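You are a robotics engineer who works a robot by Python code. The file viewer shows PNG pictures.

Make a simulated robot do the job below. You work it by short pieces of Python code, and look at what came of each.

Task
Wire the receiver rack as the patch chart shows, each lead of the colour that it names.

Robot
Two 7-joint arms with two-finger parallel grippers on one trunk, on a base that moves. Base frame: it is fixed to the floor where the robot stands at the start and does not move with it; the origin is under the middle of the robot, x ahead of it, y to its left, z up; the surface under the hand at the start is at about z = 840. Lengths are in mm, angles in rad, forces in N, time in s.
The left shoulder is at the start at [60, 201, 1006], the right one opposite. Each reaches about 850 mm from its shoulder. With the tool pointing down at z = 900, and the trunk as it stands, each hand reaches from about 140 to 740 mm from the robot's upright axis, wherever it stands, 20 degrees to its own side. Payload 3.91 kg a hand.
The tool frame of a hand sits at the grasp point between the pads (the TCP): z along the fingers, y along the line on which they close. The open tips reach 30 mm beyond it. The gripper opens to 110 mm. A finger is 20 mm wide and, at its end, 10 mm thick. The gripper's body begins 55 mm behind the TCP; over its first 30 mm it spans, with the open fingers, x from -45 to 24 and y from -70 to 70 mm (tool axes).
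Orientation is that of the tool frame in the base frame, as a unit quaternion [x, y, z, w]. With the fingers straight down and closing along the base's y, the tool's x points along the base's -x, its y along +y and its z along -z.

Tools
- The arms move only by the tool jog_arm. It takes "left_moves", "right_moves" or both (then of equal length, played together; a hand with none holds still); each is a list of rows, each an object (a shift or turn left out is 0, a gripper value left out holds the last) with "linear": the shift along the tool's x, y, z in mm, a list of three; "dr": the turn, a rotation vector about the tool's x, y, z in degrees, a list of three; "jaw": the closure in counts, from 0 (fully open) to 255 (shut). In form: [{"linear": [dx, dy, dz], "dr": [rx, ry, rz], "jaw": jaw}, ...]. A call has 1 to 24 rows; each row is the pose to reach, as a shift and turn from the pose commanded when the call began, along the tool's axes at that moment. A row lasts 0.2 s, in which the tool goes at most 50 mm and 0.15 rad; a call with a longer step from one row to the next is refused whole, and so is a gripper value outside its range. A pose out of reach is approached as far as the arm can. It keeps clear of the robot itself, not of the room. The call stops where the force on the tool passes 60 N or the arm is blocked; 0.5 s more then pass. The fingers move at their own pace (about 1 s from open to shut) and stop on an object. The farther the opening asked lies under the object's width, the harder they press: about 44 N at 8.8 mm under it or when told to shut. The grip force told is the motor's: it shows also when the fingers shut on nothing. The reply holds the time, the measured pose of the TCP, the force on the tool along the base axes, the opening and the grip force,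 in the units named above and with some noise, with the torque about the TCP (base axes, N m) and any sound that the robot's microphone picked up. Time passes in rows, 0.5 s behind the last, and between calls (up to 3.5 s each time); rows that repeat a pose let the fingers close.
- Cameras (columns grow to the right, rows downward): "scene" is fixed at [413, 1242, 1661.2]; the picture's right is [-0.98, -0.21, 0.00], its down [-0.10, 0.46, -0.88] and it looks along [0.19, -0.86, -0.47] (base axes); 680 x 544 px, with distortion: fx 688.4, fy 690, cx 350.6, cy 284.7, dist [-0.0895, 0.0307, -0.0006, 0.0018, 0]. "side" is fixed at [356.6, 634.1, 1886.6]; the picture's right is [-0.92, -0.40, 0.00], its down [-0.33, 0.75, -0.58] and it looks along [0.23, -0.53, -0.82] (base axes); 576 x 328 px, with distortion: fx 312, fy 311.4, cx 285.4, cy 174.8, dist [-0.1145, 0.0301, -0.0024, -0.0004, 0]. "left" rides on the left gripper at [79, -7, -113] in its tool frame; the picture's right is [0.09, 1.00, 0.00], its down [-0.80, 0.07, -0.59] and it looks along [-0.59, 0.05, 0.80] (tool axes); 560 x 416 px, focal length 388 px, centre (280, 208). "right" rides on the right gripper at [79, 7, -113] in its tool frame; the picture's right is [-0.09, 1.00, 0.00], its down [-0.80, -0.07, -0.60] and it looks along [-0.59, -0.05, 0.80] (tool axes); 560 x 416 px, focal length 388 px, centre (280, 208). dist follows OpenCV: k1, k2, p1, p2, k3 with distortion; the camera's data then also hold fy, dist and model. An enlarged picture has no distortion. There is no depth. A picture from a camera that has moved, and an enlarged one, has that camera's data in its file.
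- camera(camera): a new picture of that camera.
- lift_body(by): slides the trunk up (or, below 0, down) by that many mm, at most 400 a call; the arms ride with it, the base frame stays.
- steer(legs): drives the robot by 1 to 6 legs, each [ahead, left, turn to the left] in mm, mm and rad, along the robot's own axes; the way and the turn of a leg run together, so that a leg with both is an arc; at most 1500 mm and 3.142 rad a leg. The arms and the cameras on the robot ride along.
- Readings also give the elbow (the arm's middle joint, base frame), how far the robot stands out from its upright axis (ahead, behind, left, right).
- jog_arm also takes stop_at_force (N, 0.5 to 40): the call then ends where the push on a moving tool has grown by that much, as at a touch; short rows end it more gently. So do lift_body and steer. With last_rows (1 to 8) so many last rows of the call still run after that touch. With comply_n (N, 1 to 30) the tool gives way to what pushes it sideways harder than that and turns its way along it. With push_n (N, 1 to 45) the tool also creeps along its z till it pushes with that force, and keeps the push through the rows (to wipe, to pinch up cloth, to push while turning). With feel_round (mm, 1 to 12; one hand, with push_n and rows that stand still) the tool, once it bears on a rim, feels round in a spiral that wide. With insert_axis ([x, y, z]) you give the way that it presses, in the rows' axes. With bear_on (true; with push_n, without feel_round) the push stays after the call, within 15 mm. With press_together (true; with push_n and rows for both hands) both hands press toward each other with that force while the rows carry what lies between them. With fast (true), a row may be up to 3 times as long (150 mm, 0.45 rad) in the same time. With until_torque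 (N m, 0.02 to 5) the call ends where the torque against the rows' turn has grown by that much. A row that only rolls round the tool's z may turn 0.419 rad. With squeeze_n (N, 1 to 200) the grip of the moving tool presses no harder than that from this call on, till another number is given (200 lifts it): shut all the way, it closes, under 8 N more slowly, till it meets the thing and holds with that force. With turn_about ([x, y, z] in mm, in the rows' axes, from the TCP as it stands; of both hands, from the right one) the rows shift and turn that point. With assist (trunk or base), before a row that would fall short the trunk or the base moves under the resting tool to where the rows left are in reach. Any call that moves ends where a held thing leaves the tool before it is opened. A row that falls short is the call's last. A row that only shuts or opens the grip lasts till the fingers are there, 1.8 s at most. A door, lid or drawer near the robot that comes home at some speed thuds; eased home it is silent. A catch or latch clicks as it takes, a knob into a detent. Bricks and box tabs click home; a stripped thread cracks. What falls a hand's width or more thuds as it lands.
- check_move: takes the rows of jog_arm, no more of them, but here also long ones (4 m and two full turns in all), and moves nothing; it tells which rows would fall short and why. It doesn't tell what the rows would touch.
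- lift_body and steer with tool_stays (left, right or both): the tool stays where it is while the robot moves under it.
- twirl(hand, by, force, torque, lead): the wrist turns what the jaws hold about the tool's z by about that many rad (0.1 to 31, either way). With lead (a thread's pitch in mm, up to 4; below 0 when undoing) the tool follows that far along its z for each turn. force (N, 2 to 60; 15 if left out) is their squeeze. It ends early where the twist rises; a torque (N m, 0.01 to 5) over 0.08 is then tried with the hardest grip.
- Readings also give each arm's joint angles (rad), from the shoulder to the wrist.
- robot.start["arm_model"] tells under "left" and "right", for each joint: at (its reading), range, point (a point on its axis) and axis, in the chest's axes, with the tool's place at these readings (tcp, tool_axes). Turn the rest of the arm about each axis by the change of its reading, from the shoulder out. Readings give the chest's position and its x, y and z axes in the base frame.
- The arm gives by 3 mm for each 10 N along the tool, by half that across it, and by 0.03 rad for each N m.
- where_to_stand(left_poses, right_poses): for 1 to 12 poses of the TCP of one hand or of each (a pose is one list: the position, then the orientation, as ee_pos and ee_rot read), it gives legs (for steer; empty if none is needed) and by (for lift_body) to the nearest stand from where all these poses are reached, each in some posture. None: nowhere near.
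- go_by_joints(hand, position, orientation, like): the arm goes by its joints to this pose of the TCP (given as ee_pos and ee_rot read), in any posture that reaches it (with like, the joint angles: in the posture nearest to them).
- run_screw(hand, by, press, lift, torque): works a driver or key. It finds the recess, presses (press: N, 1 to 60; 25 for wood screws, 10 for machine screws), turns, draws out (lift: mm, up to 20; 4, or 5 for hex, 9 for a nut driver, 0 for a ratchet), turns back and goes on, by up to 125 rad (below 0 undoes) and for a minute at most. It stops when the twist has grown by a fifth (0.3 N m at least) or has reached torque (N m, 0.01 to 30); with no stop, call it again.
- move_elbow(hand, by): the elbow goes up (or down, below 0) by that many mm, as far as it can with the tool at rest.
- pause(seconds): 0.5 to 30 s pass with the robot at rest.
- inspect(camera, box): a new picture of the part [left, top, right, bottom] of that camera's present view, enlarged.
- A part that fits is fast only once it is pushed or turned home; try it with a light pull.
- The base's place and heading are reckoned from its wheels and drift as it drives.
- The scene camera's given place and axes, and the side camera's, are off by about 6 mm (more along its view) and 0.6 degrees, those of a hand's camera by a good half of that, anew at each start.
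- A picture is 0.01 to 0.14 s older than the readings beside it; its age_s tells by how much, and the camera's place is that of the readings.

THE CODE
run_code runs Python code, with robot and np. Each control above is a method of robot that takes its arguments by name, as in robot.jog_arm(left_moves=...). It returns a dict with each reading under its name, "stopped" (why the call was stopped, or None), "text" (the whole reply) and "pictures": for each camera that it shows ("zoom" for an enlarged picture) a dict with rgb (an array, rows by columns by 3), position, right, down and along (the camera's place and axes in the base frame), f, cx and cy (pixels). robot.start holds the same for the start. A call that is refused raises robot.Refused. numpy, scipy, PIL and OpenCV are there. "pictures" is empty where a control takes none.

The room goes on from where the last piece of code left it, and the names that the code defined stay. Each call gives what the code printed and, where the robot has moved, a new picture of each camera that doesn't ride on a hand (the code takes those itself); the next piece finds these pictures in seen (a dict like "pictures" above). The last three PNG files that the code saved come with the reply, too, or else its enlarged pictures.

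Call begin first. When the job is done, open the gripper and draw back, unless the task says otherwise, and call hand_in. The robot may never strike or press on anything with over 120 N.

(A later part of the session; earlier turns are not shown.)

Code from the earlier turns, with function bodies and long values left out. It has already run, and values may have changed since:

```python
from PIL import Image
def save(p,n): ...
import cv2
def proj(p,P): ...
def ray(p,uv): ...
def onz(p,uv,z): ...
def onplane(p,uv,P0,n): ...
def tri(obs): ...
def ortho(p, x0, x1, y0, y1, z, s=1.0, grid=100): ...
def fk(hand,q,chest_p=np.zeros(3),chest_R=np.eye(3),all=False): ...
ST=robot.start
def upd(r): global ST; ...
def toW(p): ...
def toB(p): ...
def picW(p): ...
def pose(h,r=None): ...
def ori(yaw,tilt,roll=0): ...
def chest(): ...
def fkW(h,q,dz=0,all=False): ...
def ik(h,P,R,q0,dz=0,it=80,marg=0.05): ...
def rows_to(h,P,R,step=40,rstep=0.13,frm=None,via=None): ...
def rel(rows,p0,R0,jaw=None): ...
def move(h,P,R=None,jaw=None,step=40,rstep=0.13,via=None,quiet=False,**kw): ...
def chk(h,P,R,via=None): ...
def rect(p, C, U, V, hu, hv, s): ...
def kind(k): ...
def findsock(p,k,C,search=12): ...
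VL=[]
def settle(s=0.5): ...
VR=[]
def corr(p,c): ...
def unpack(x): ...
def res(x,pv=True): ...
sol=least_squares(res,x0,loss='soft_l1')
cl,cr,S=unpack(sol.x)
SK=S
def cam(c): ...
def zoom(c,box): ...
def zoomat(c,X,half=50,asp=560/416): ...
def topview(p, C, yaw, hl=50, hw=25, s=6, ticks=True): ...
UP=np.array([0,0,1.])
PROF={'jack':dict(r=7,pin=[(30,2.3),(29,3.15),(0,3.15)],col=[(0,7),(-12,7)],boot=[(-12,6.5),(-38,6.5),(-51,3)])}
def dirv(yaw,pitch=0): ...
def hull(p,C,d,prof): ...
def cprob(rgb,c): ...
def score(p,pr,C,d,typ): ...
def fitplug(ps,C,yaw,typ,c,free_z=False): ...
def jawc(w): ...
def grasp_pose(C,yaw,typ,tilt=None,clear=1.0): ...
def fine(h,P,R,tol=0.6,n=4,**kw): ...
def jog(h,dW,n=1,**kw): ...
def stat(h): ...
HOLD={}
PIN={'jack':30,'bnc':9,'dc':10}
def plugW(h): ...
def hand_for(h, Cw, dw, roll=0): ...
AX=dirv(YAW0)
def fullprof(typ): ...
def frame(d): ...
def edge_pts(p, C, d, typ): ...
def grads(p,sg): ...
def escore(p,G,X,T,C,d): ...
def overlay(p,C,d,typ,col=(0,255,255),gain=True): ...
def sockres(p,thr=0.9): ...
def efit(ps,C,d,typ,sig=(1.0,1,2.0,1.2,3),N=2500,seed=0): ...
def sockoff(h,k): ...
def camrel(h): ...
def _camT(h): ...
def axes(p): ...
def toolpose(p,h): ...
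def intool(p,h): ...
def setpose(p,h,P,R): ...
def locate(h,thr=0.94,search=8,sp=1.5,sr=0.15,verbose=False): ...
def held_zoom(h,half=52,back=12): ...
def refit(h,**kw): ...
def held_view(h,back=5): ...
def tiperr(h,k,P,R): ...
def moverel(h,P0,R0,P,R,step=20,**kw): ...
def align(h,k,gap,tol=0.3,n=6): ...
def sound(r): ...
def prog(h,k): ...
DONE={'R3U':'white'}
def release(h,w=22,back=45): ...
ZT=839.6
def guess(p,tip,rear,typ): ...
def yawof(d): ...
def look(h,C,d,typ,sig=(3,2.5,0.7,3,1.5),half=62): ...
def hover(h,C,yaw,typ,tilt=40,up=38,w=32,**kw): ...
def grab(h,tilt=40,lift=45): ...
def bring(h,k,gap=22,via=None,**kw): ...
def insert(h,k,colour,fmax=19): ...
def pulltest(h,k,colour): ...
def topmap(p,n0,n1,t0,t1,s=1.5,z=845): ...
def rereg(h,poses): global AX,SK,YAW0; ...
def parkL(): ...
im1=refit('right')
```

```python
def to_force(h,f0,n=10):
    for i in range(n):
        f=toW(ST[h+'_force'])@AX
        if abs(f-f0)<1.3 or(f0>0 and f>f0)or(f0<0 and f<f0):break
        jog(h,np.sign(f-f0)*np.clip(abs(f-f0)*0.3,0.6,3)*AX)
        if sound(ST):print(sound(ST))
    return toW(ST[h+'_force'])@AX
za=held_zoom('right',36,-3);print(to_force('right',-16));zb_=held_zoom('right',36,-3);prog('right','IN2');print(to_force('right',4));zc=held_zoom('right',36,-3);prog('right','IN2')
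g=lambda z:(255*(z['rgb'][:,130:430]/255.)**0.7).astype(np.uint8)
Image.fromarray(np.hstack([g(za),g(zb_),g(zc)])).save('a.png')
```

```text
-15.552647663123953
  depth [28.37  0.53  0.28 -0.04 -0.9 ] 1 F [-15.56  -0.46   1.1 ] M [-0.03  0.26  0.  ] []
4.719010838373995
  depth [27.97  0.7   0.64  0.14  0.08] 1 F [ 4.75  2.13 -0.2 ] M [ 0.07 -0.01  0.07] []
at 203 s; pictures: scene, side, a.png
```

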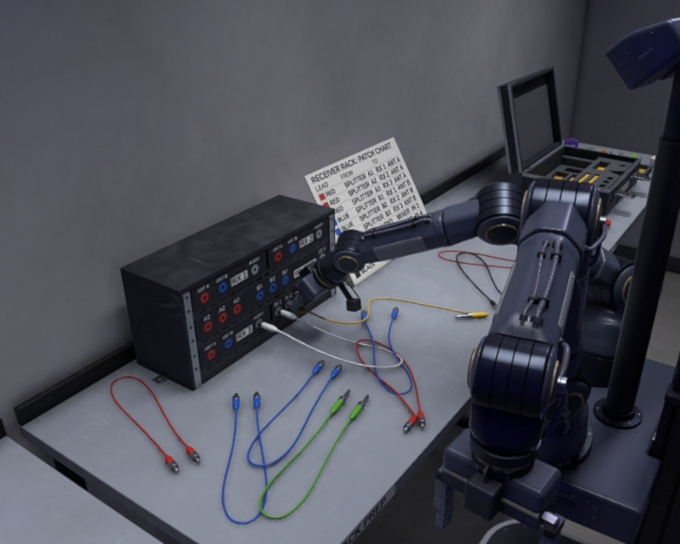

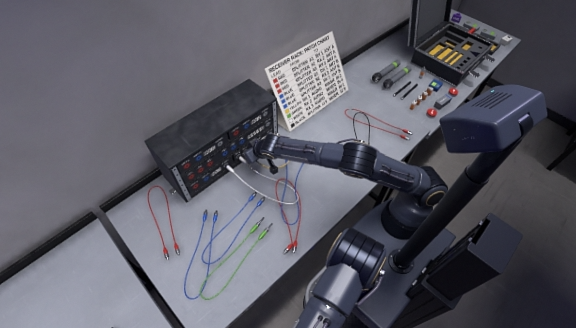

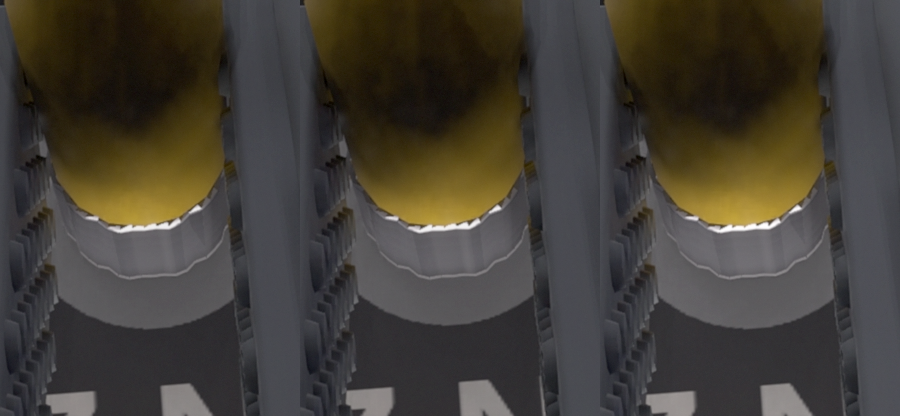

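```python
def pulltest(h,k,colour):
    d0=tiperr(h,k,*locate(h)[:2])[0];f=to_force(h,3.5);e=prog(h,k)
    if f<2 or e[0]<d0-1.8:print('PULLED OUT');return False
    to_force(h,-9);to_force(h,0,4);DONE[k]=colour;return True
to_force('right',-9);print(to_force('right',0,4));DONE['IN2']='yellow'
release('right',w=20);move('right',[600,30,1060],ori(0,15))
save(zoom('scene',[280,220,560,440]),'b.png');save(zoom('scene',[245,285,325,350]),'a.png')
```

```text
-0.41626978634707773
right [725.54 272.54 953.1 ] F [ 0.62 -0.72 -0.2 ] M [-0.03 -0.01  0.  ] w 20.5 g 0.1
right at [ 602.5    28.48 1061.5 ] err [ 2.5  -1.52  1.5 ] rot err 0.37 F [-0.5  -0.09  1.  ] w 20.5
at 211 s; pictures: scene, side, b.png, a.png
```

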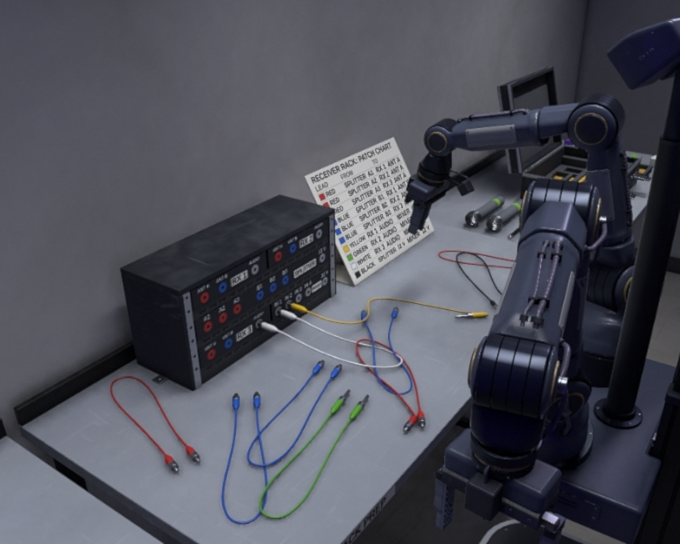

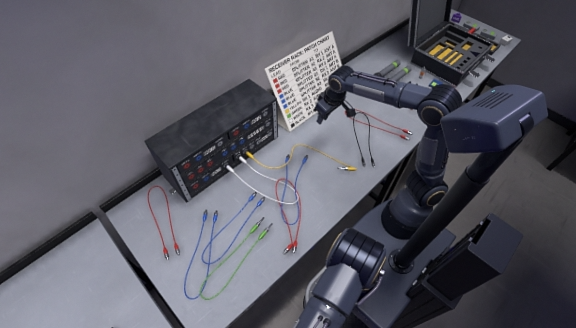

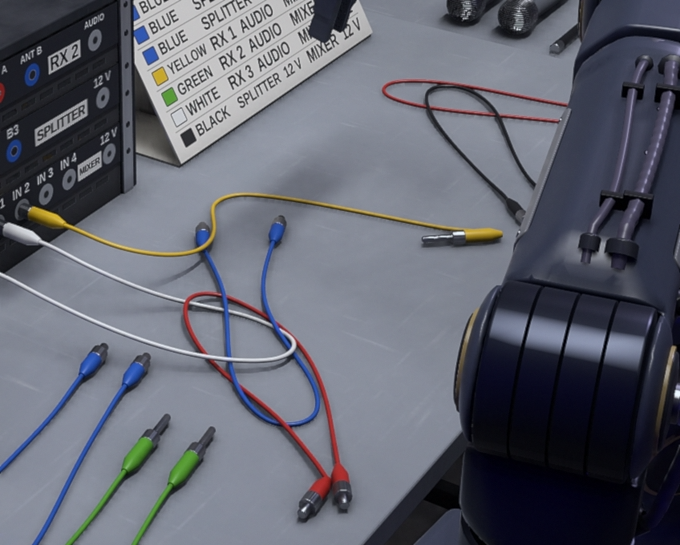

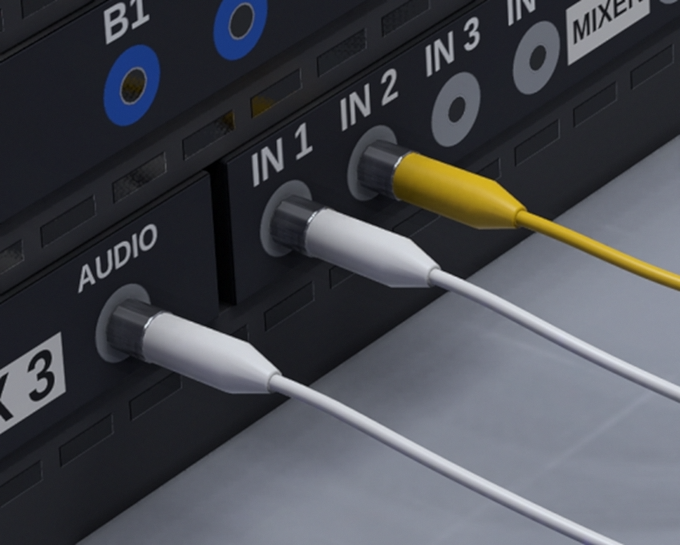

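```python
sc=cam('scene');Y=onz(sc,(470,315),846);B3a=onz(sc,(396,313),846);B3b=onz(sc,(364,315),846);print(Y,B3a,B3b)
move('right',[Y[0]-10,Y[1]-10,960],ori(60,5),jaw=0);z=zoomat('right',Y,80);save(z,'a.png')
ZB=[]
for dP,yw in[([0,0],30),([0,0],-45),([10,0],-100)]:
    move('right',[B3a[0]+dP[0],B3a[1]+dP[1],935],ori(yw,5),quiet=True);ZB.append(zoomat('right',B3a,50))
Image.fromarray(np.vstack([np.hstack([ZB[0]['rgb'],ZB[1]['rgb']]),np.hstack([ZB[2]['rgb'],cam('right')['rgb']])])).save('b.png')
```

```text
[472.    -0.19 846.  ] [620.33  89.62 846.  ] [677.4  139.86 846.  ]
right at [459.15  -8.84 957.1 ] err [-2.86  1.35 -2.9 ] rot err 0.36 F [0.13 0.48 0.4 ] w 109.5
right at [623.45  87.41 934.3 ] err [ 3.12 -2.21 -0.7 ] rot err 0.50 F [-0.65 -0.8  -0.3 ] w 109.5
right at [619.21  90.44 937.8 ] err [-1.12  0.82  2.8 ] rot err 0.44 F [-0.09 -0.04  0.5 ] w 109.5
at 220 s; pictures: scene, side, a.png, b.png
```

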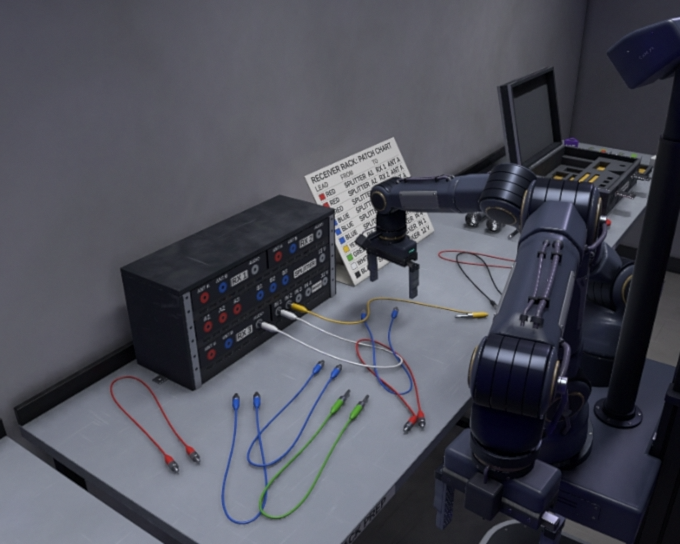

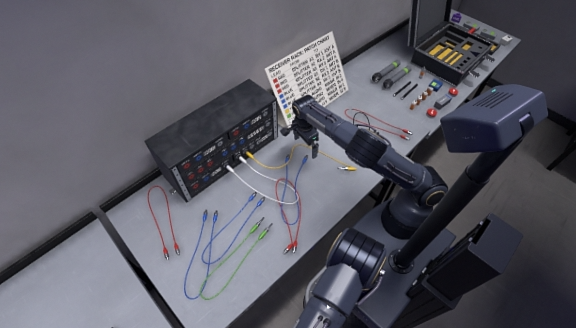

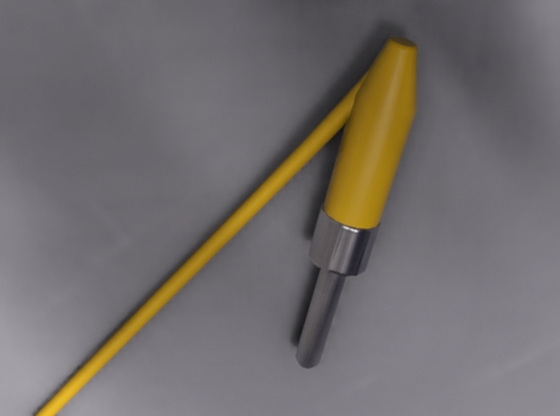

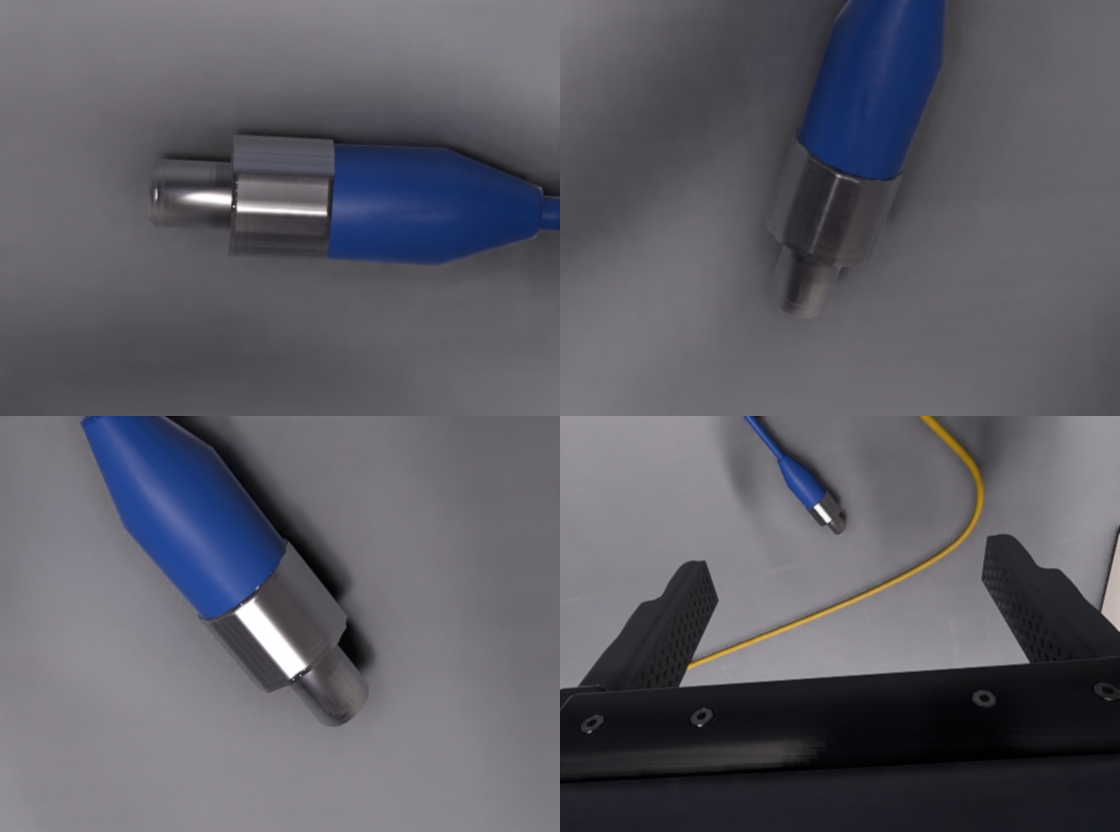

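```python
PROF['bnc']=dict(r=7.5,pin=[(10,3.3),(9.3,4),(0,4)],col=[(0,7.3),(-12,7.3)],boot=[(-12,6.9),(-25,6.9),(-37,3.1)]);PIN['bnc']=10
a=onz(ZB[0],(150,192),847);b=onz(ZB[0],(542,212),847);print(a,b,np.linalg.norm(a-b))
C,yaw=guess(ZB[0],(150,192),(542,212),'bnc')
ims=[]
for z in ZB:
    C2,d2=efit([z],C,dirv(yaw),'bnc',sig=(2,2,1,2,1.5));ims.append(overlay(z,C2,d2,'bnc'));print(C2,d2)
ims.append(cv2.resize(topview(ZB[0],C,yaw,40,14,7),(560,197)));ims[-1]=np.vstack([ims[-1],np.zeros((416-197,560,3),np.uint8)])
Image.fromarray(np.vstack([np.hstack(ims[:2]),np.hstack(ims[2:])])).save('a.png')
```

```text
[624.51  73.87 847.  ] [606.87 119.18 847.  ] 48.62324336509201
guess [620.55  83.92 847.1 ] -68.7 len 48.6 47
efit d(along,side,up,yaw,pitch) [ 0.82 -0.01 -0.01  0.58 -0.54] score 0.30
[621.01  83.22 846.92] [ 0.37 -0.93 -0.01]
efit d(along,side,up,yaw,pitch) [-1.35  0.3  -0.7  -1.74 -0.55] score 0.17
[619.82  85.1  846.23] [ 0.33 -0.94 -0.01]
efit d(along,side,up,yaw,pitch) [-1.61  2.3  -0.01 -0.32 -0.07] score 0.31
[622.02  86.22 847.07] [ 0.36 -0.93 -0.  ]
at 220 s; pictures: a.png
```

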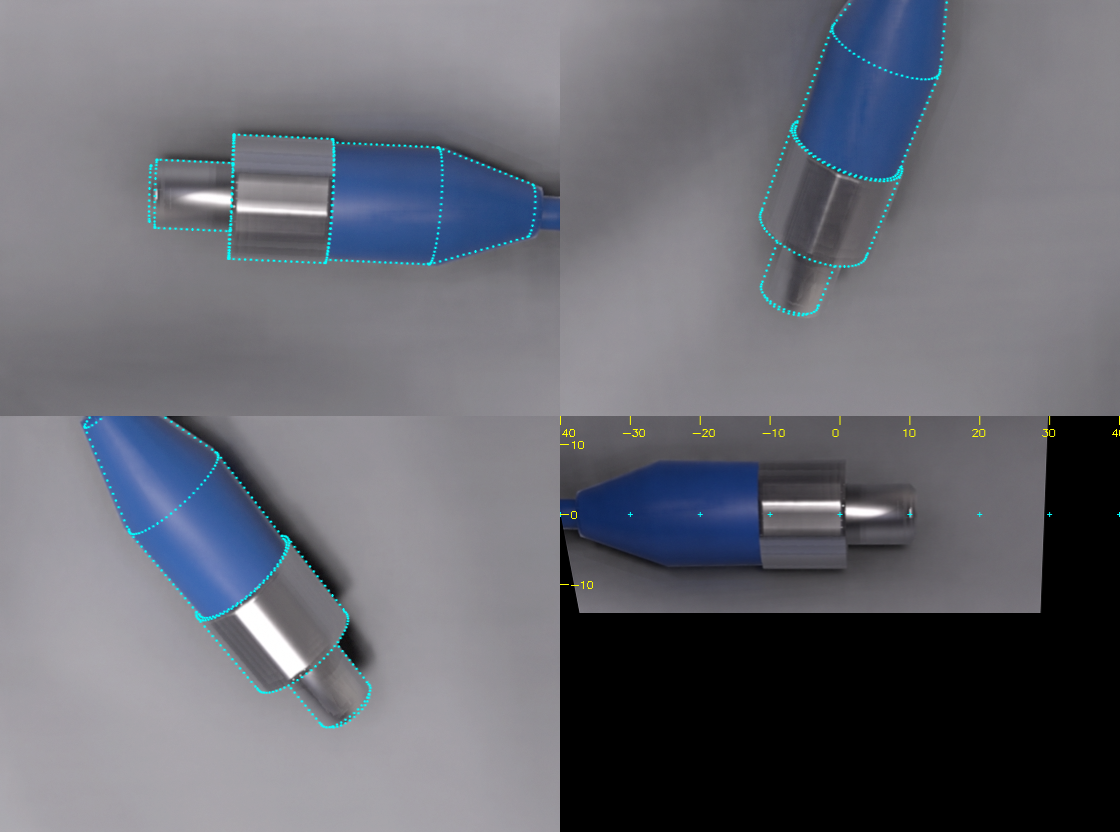

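```python
PROF['bnc']['boot']=[(-12,6.9),(-25.3,6.9),(-37.8,3.1)]
def parkR():return move('right',[430,-200,1120],ori(0,5),quiet=True)
move('right',[560,0,1060],ori(-40,5),quiet=True);parkR()
move('left',[400,680,1080],ori(10,5),quiet=True);move('left',[530,490,970],ori(-75,12));p=cam('left');save(p,'a.png')
```

```text
left at [ 396.86  682.68 1080.5 ] err [-3.14  2.68  0.5 ] rot err 0.10 F [ 0.07  0.35 -1.  ] w 110.1
left at [533.19 487.54 968.  ] err [ 3.19 -2.46 -2.  ] rot err 0.48 F [-0.    0.54 -0.8 ] w 110.1
at 231 s; pictures: scene, side, a.png
```

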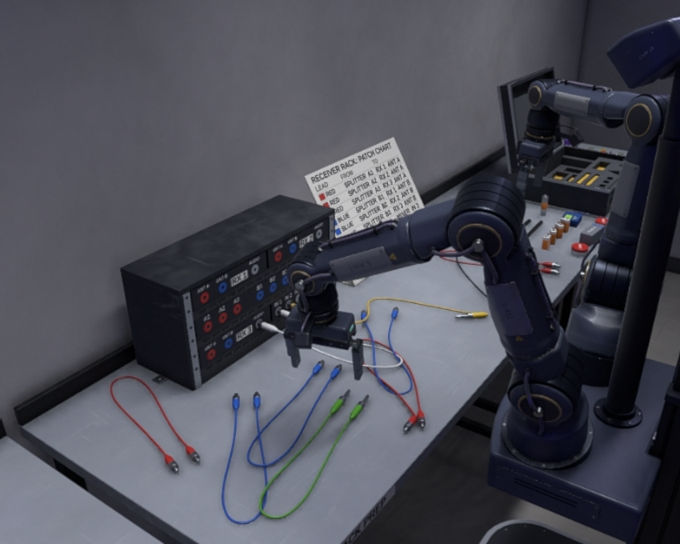

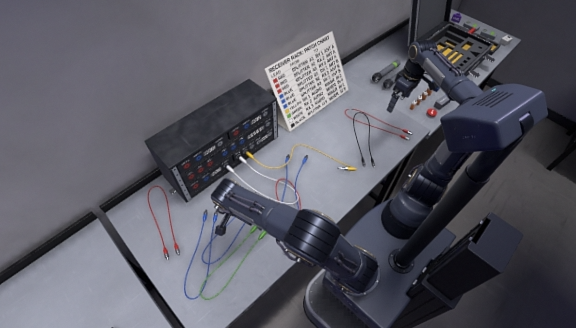

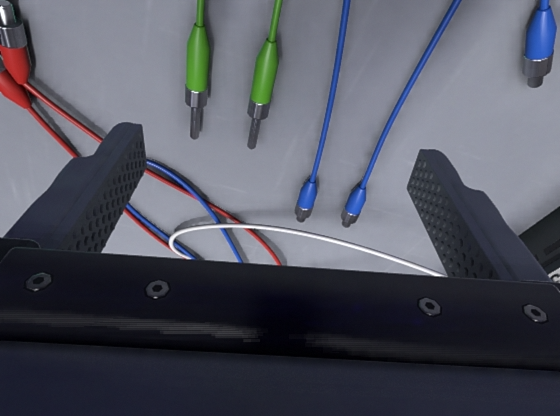

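```python
G2=guess(p,(252,147),(272,42),'jack')
C,yaw=guess(p,(194,137),(200,25),'jack');P,R=grasp_pose(C,yaw,'jack');t=chk('left',P,R);print(t)
if t.startswith('every'):Image.fromarray(hover('left',C,yaw,'jack')).save('a.png')
```

```text
guess [532.3  435.61 846.6 ] -81.4 len 77.6 81
guess [492.06 430.01 846.6 ] -81.7 len 78.6 81
every row is in reach
efit d(along,side,up,yaw,pitch) [-1.   -0.22 -0.55  0.41 -1.16] score 0.36
plug [491.82 430.99 845.68] -81.3
at 232 s; pictures: scene, side, a.png
```

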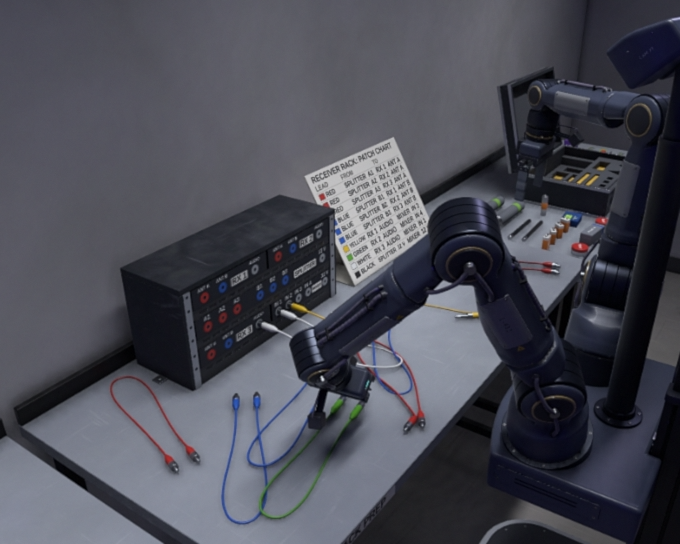

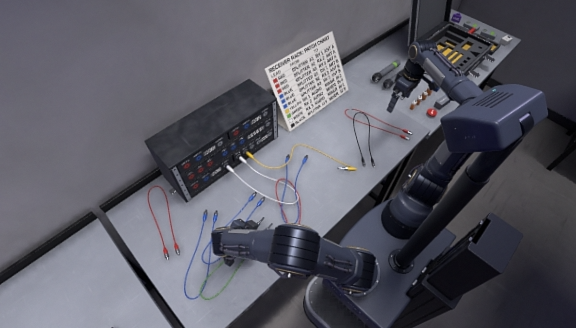

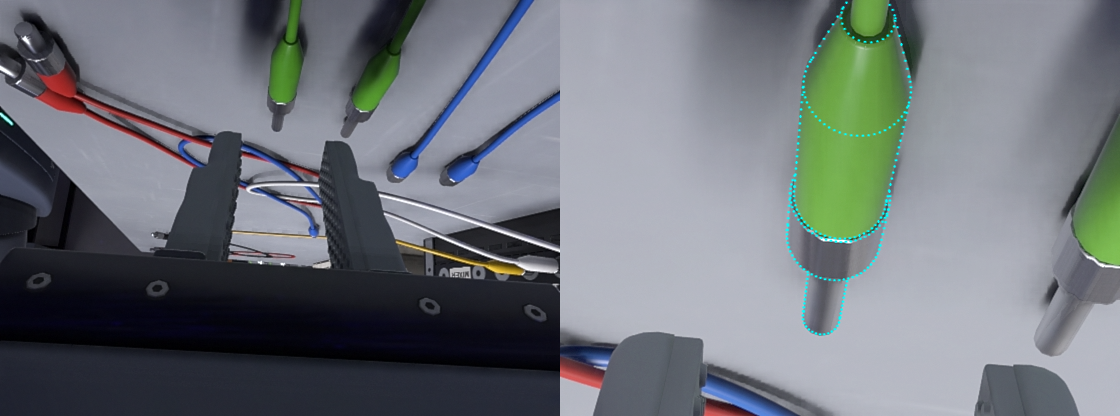

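```python
if grab('left',lift=60):
    print(chk('left',[470,170,1000],ori(-60,40)))
    move('left',[490,470,1080],ori(-75,40),step=25)
    move('left',[470,170,1050],ori(-60,40),step=25)
save(zoom('side',[150,120,400,320]),'a.png')
```

```text
STOPPED: stopped in row 6 (left hand): the force on the tool changed by as much as was asked; the commanded pose now lies on the row's line, as far along as the tool got
touch [-2.12  0.5   1.51]
left [484.46 466.66 870.  ] F [0.02 0.76 0.9 ] M [-0.03 -0.01  0.  ] w 12.1 g 43.8
left [483.59 467.5  930.1 ] F [ 0.48  0.41 -0.5 ] M [-0.01 -0.02  0.01] w 12.1 g 44.1
every row is in reach
left at [ 491.35  467.5  1079.3 ] err [ 1.35 -2.5  -0.7 ] rot err 0.57 F [-0.09  0.5  -0.5 ] w 12.1
left at [ 470.21  169.59 1052.1 ] err [ 0.21 -0.41  2.1 ] rot err 0.27 F [-0.58  0.09  0.1 ] w 12.1
at 245 s; pictures: scene, side, a.png
```

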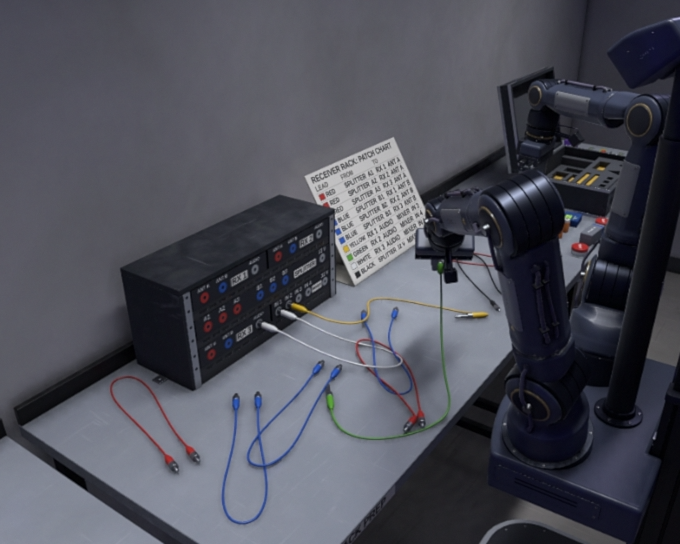

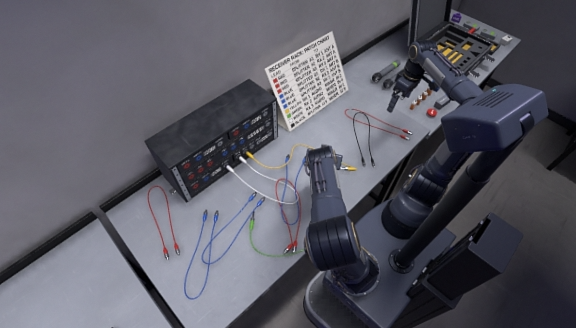

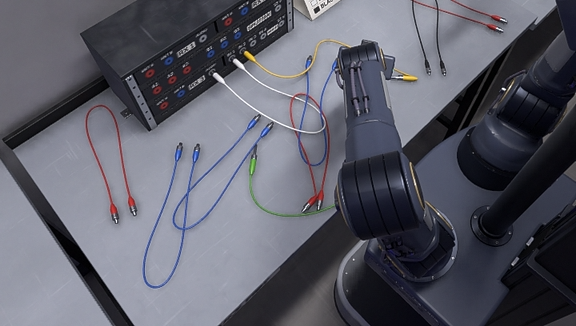

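```python
def putdown(h,n,t,yaw,tilt=40,w=30):
    R=ori(yaw,tilt);z=ZT+10*np.sin(np.radians(tilt))+30*np.cos(np.radians(tilt))
    move(h,[n,t,z+10],R,step=20,quiet=True);jog(h,[0,0,-14],n=12,stop_at_force=2.5);stat(h)
    jog(h,[0,0,0.8]);jog(h,[0,0,0],jaw=jawc(w),hold=1);jog(h,[0,0,70],n=4);HOLD.pop(h,None)
putdown('left',490,145,-60)
sc=cam('scene');print(onz(sc,(330,385),846),onz(sc,(331,412),846))
move('left',[490,480,1000],ori(-45,15),jaw=0);p=cam('left');save(p,'a.png')
```

```text
left at [491.86 148.57 878.9 ] err [ 1.86  3.57 -0.11] rot err 0.27 F [ 0.3  -0.74  0.1 ] w 12.1
STOPPED: stopped in row 9 (left hand): the force on the tool changed by as much as was asked; the commanded pose now lies on the row's line, as far along as the tool got
left [489.97 146.84 870.5 ] F [0.2  0.84 0.1 ] M [-0.01  0.03 -0.02] w 12.1 g 43.6
[581.85 407.9  846.  ] [530.2 476.2 846. ]
left at [490.34 480.15 998.6 ] err [ 0.34  0.15 -1.4 ] rot err 0.19 F [-0.15  0.37 -0.3 ] w 110.1
at 255 s; pictures: scene, side, a.png
```

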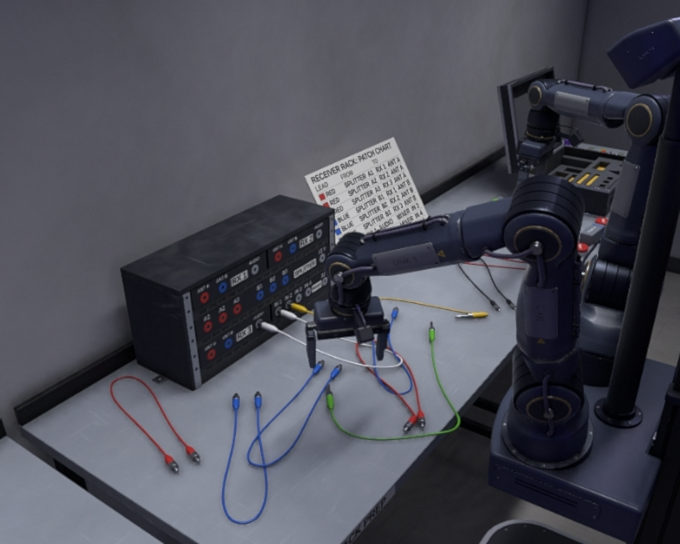

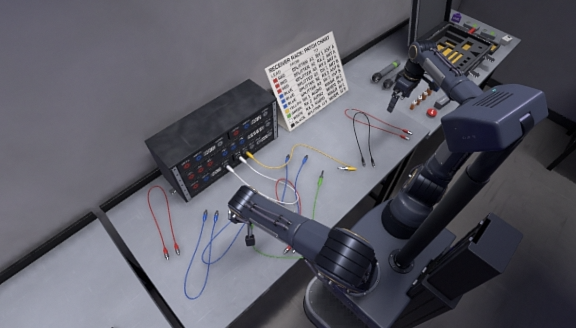

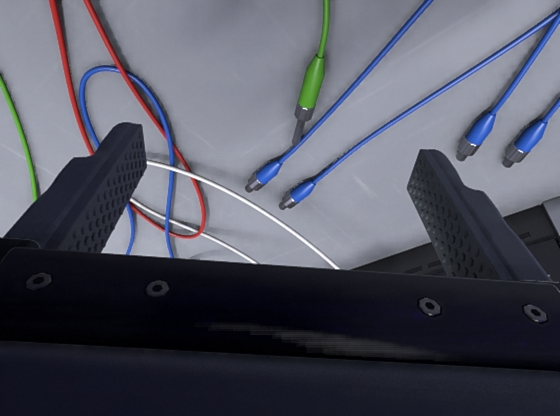

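```python
C,yaw=guess(p,(295,144),(320,57),'jack')
Image.fromarray(hover('left',C,yaw,'jack',w=24)).save('a.png')
save(zoom('scene',[370,390,470,460]),'b.png')
```

```text
guess [562.67 437.78 846.6 ] -50.2 len 78.3 81
left at [538.52 470.06 910.7 ] err [ 4.04 -1.56  2.69] rot err 0.41 F [ 0.41 -1.02  0.6 ] w 24.2
efit d(along,side,up,yaw,pitch) [ 1.31  0.35 -0.3   0.06 -1.01] score 0.31
plug [563.79 437.01 845.99] -50.1
at 256 s; pictures: scene, side, a.png, b.png
```

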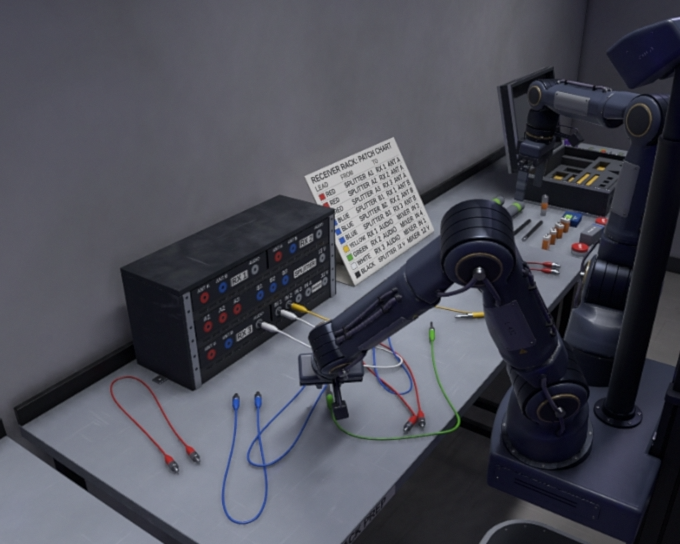

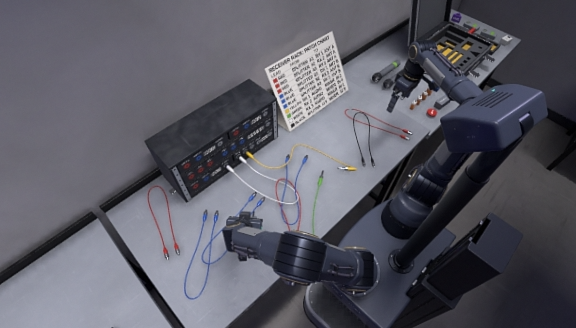

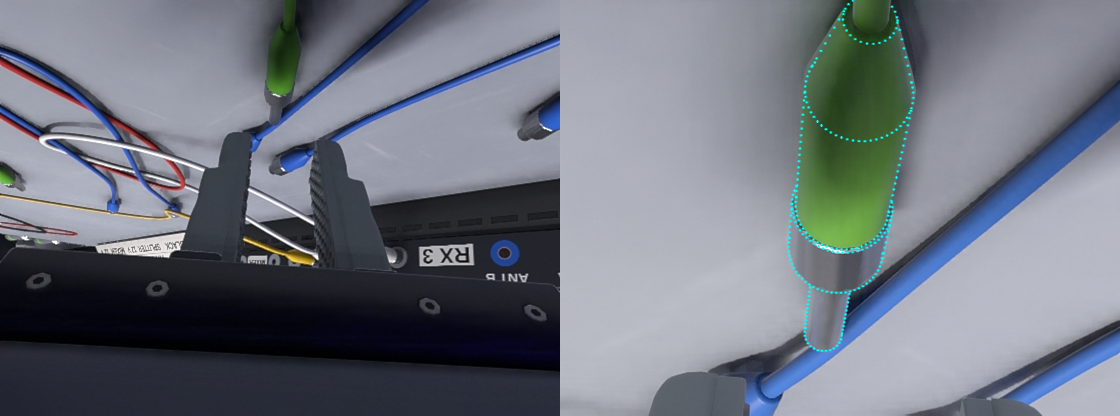

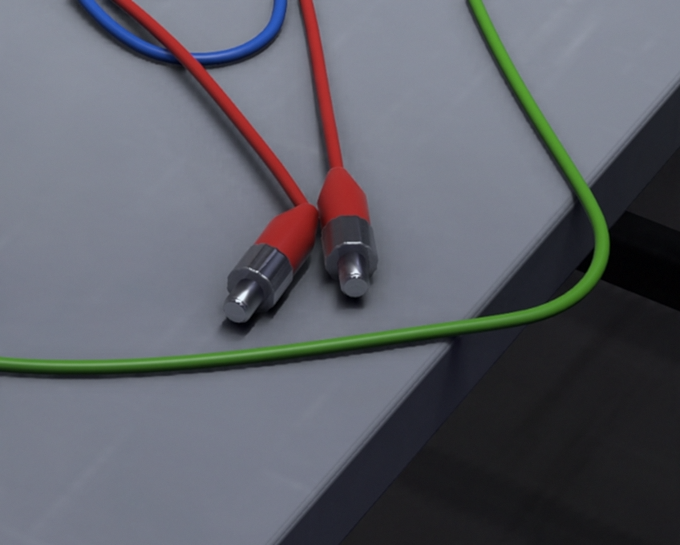

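```python
def align(h,k,gap,tol=0.5,n=6):
    typ=HOLD[h]['typ'];Pt,Rt=hand_for(h,SK[k]-(PIN[typ]+gap)*AX,AX,HOLD[h].get('roll',0))
    for i in range(n+1):
        P,R,q,m=locate(h);e=tiperr(h,k,P,R)
        if m==0 or i==n or(np.hypot(e[1],e[2])<tol and abs(e[0]+gap)<1.5 and np.hypot(e[3],e[4])<0.8):break
        g=1 if i==0 else 0.75
        if np.hypot(e[3],e[4])<0.6:r=moverel(h,P,R,P-g*frame(AX)@np.array([e[0]+gap if abs(e[0]+gap)>1.2 else 0,e[1],e[2]]),R)
        else:r=moverel(h,P,R,Pt,Rt)
        if r.get('stopped'):break
    print('  tip',e,'sockets',m,'tries',i);return e
def bring(h,k,gap=22,via=None,**kw):
    P,R=hand_for(h,SK[k]-(PIN[HOLD[h]['typ']]+gap)*AX,AX,HOLD[h].get('roll',0));return move(h,P,R,via=via,step=25,rstep=0.1,quiet=True,**kw)
if grab('left',lift=60):
    move('left',[480,470,1130],ori(-50,40),step=25)
    move('left',[560,230,1100],ori(-20,40),step=25)
    bring('left','IN4',gap=40);bring('left','IN4');im1=refit('left');align('left','IN4',4)
    Image.fromarray(np.hstack([cam('left')['rgb'],held_view('left')])).save('a.png')
```

```text
STOPPED: stopped in row 7 (left hand): the force on the tool changed by as much as was asked; the commanded pose now lies on the row's line, as far along as the tool got
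touch [-3.32  1.57  0.4 ]
left [536.23 466.66 870.6 ] F [ 0.71 -0.15 -0.1 ] M [-0.03 -0.01 -0.02] w 12.3 g 43.3
left [537.76 466.09 930.4 ] F [ 0.74 -0.24 -0.7 ] M [ 0.01  0.   -0.01] w 12.3 g 44.1
left at [ 479.54  467.37 1128.2 ] err [-0.46 -2.63 -1.8 ] rot err 0.30 F [-0.8   0.65 -0.2 ] w 12.3
left at [ 559.62  230.2  1101.7 ] err [-0.38  0.2   1.7 ] rot err 0.46 F [-1.08 -0.   -0.1 ] w 12.3
efit d(along,side,up,yaw,pitch) [ 0.31 -0.19 -0.42 -0.31 -0.61] score 0.27
  tip [-3.55 -0.4   0.48 -0.1   0.09] sockets 1 tries 6
at 278 s; pictures: scene, side, a.png
```

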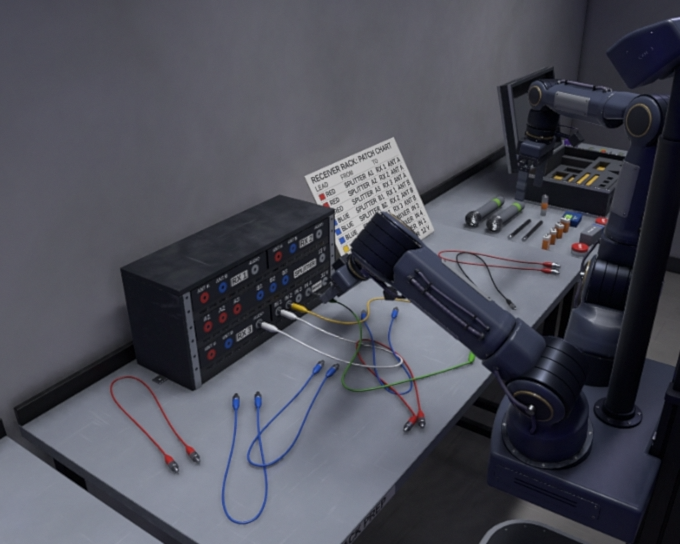

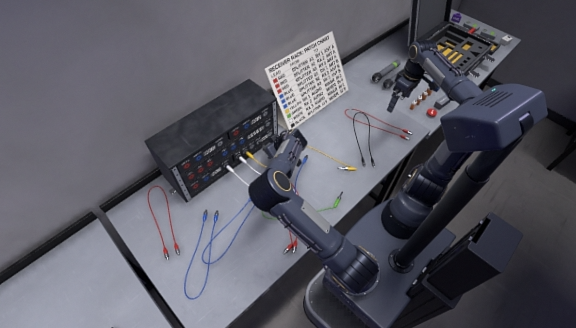

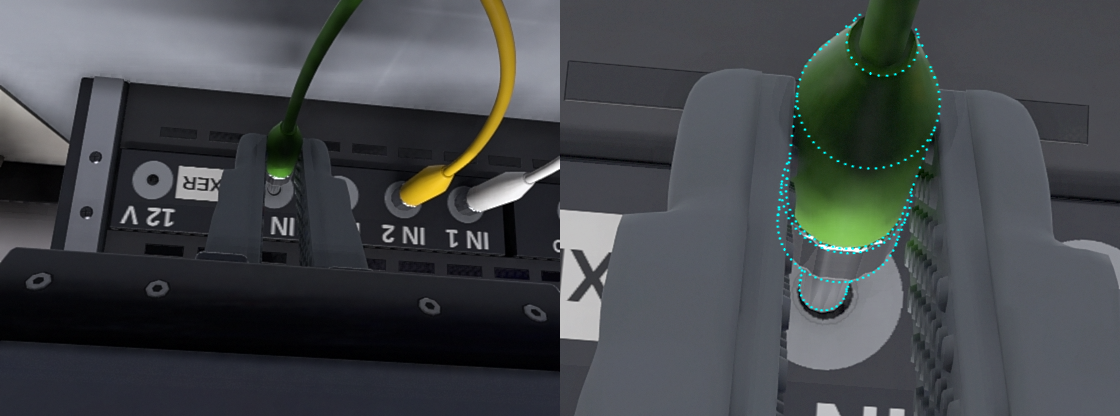

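```python
if insert('left','IN4','green'):
    release('left',w=22);move('left',[620,200,1020],ori(-10,30),quiet=True);move('left',[440,230,1000],ori(-70,10),jaw=0)
    p=cam('left');save(p,'a.png')
```

```text
depth [-3.55 -0.4   0.48 -0.1   0.09] 1 F [-0.69 -0.17 -1.1 ] M [-0.02  0.    0.  ] []
  depth [ 2.55  0.13  0.85 -0.13  0.08] 1 F [-0.07  0.19 -0.4 ] M [ 0.   -0.01  0.02] []
STOPPED: stopped in row 22 (left hand): the force on the tool changed by as much as was asked; the commanded pose now lies on the row's line, as far along as the tool got
  depth [25.46 -0.09  0.89  0.18 -0.44] 1 F [-5.2   1.13  1.2 ] M [0.   0.17 0.09] ['heard: snap']
  depth [24.83 -0.    1.32 -0.44  0.15] 1 F [ 5.19 -1.36  1.7 ] M [-0.01 -0.01  0.02] []
left [720.18 200.91 951.6 ] F [-0.52  0.22 -0.4 ] M [-0.02 -0.01  0.  ] w 22.2 g 0.0
left at [440.4  230.03 999.5 ] err [ 0.4   0.03 -0.5 ] rot err 0.40 F [ 0.34 -0.3  -0.3 ] w 110.3
at 294 s; pictures: scene, side, a.png
```

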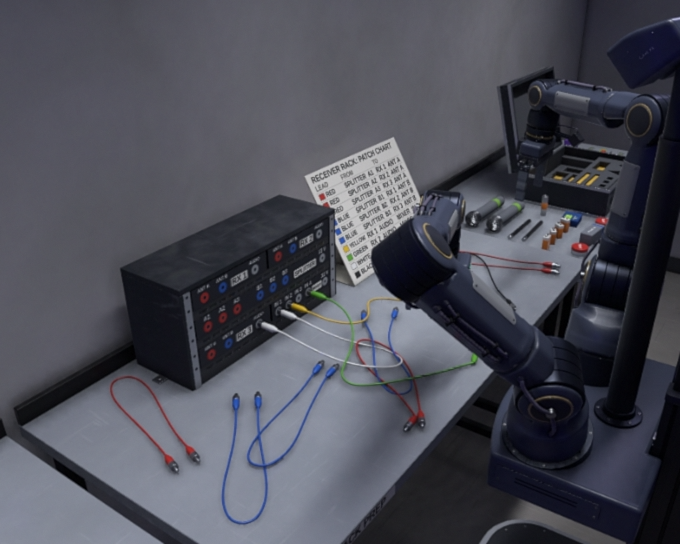

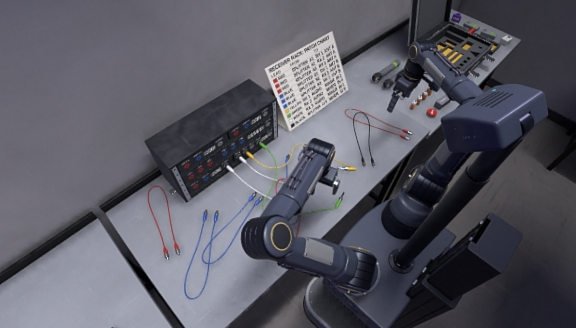

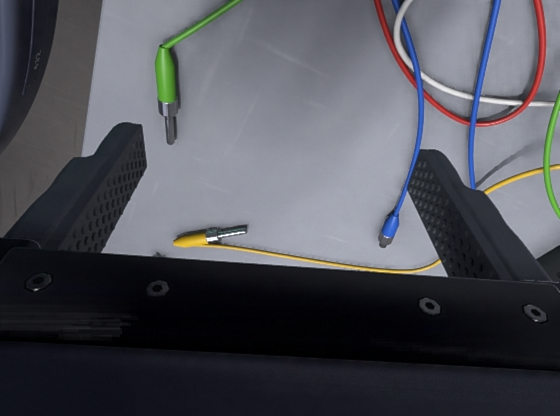

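```python
C,yaw=guess(p,(172,144),(164,47),'jack');P,R=grasp_pose(C,yaw,'jack',25);t=chk('left',P,R);print(t)
if t.startswith('every'):Image.fromarray(hover('left',C,yaw,'jack',tilt=25,up=45)).save('a.png')
print(ST['left_joint angles'],toW(ST['left_elbow']))
```

```text
guess [389.48 137.89 846.6 ] -72.6 len 78.7 81
every row is in reach
efit d(along,side,up,yaw,pitch) [ 0.61 -1.62 -0.32 -0.71 -0.65] score 0.30
plug [387.9  136.76 846.07] -73.3
[0.325, 0.599, 1.199, 2.37, -1.089, 0.681, 0.394] [ 344.04  534.72 1247.2 ]
at 295 s; pictures: scene, side, a.png
```

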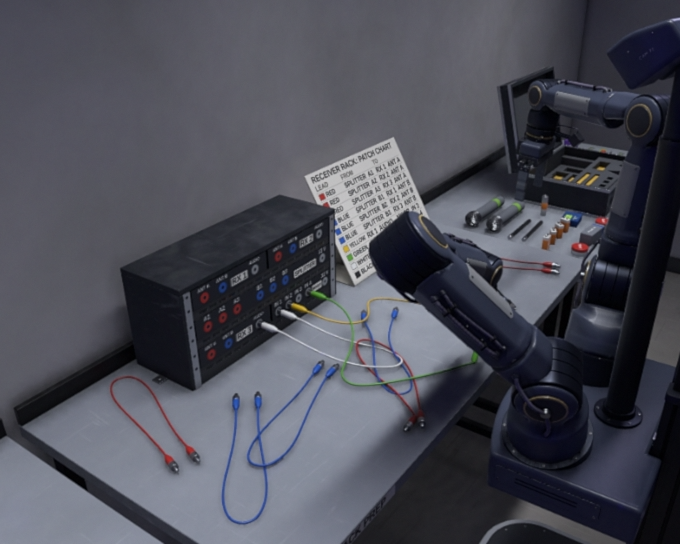

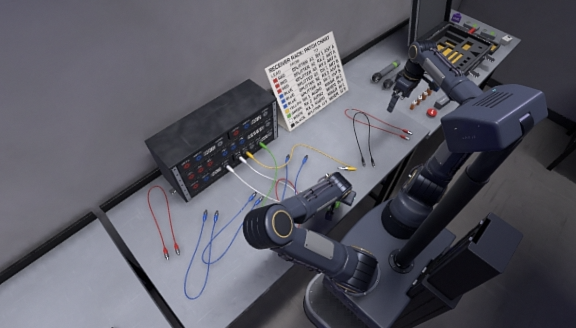

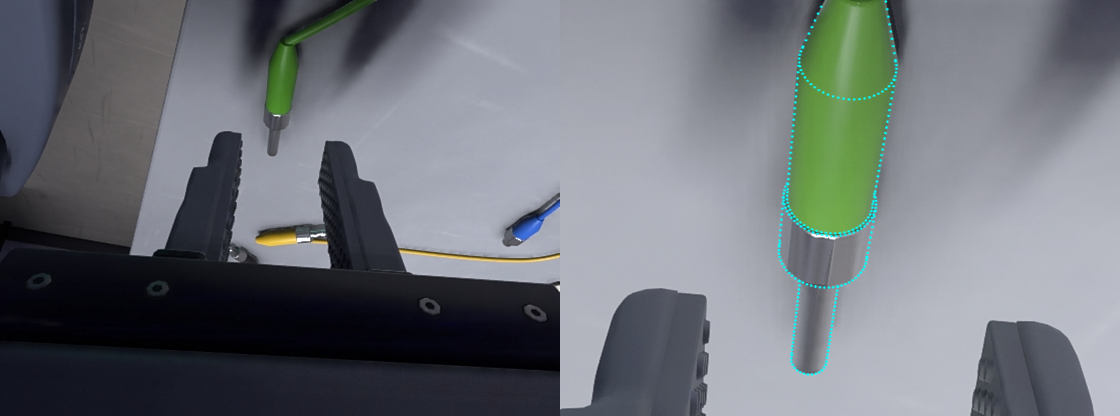

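```python
if grab('left',tilt=25,lift=40):
    putdown('left',490,128,-65,tilt=25)
    move('left',[580,440,985],ori(-70,12),jaw=0,via=[(np.array([520,250,1020.]),ori(-65,20))]);p=cam('left');save(p,'a.png')
```

```text
STOPPED: stopped in row 6 (left hand): the force on the tool changed by as much as was asked; the commanded pose now lies on the row's line, as far along as the tool got
touch [0.68 0.06 1.11]
left [378.56 165.78 873.2 ] F [-1.02  0.13  1.7 ] M [-0.05  0.01  0.02] w 12.3 g 43.9
left [380.62 167.37 910.6 ] F [ 0.   -0.54  0.5 ] M [ 0.   -0.01  0.03] w 12.3 g 44.2
STOPPED: stopped in row 11 (left hand): the force on the tool changed by as much as was asked; the commanded pose now lies on the row's line, as far along as the tool got
left [488.76 126.61 873.  ] F [ 0.17 -0.15  0.5 ] M [-0.03 -0.    0.  ] w 11.9 g 43.8
left at [578.22 439.62 984.4 ] err [-1.78 -0.38 -0.6 ] rot err 0.58 F [ 0.78 -0.87 -0.4 ] w 109.7
at 313 s; pictures: scene, side, a.png
```

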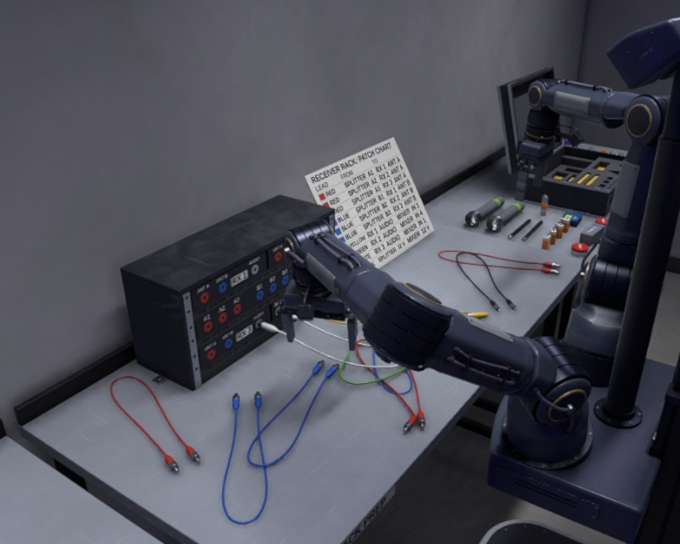

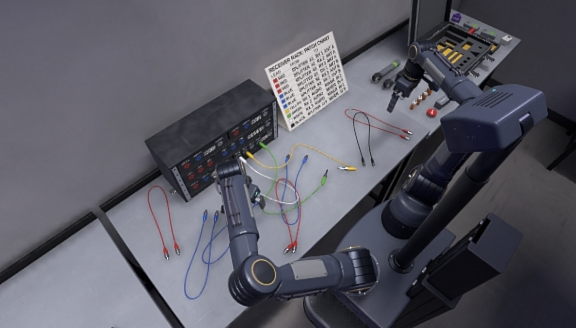

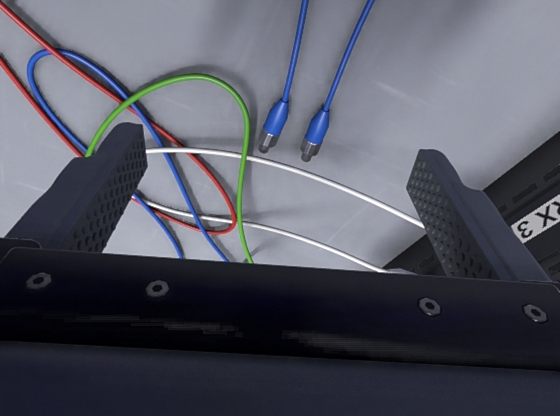

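```python
_,_,S_cal=unpack(sol.x);AX0=dirv(-0.78);LT0=dirv(-0.78+90);O0=S_cal['B2'];SP=4
maskL=np.full((416,560,3),255,np.uint8);maskR=maskL.copy()
cv2.fillPoly(maskL,[np.array([(0,215),(60,150),(110,115),(150,115),(153,180),(112,245),(440,265),(400,190),(410,142),(450,142),(510,200),(560,265),(560,416),(0,416)])],(0,0,0))
cv2.fillPoly(maskR,[np.array([(0,265),(65,185),(120,138),(153,138),(165,190),(128,262),(462,240),(416,165),(420,112),(462,112),(520,160),(560,205),(560,416),(0,416)])],(0,0,0))
stack=[]
for hi,V in enumerate([VL,VR]):
    for vi,pp in enumerate(V):
        i=39+6*(vi+hi*len(VL));q=corr(corr(pp,[cl,cr][hi]),sol.x[i:i+6])
        im=rect(q,O0,-LT0,-UP,245,105,SP).astype(np.float32);m=rect(dict(q,rgb=[maskL,maskR][hi]),O0,-LT0,-UP,245,105,SP)[...,0]>250
        m=cv2.erode(m.astype(np.uint8),np.ones((9,9)))>0;im[~m]=np.nan;stack.append(im)
import warnings;warnings.simplefilter('ignore')
PAN=np.nan_to_num(np.nanmedian(np.array(stack),0));del stack
def pan_px(a,b):return int(round(PAN.shape[1]//2-a*SP)),int(round(PAN.shape[0]//2-b*SP))
LM=[]
for k,v in S_cal.items():LM.append((k,float((v-O0)@LT0),float(v[2]-O0[2])+19,13,7.5))
for nm,a,b in[('RX1',98,65),('RX3',98,-65),('RX2',-120,65),('SPa',-90,0),('SPb',-130,0),('MIX',-154,-65)]:LM.append((nm,a,b,20,11))
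im=np.clip(PAN,0,255).astype(np.uint8).copy()
for nm,a,b,hw,hh in LM:
    u,v=pan_px(a,b);cv2.rectangle(im,(int(u-hw*SP),int(v-hh*SP)),(int(u+hw*SP),int(v+hh*SP)),(0,255,255),1)
Image.fromarray(im).resize((1176,504)).save('a.png')
```

```text
at 313 s; pictures: a.png
```

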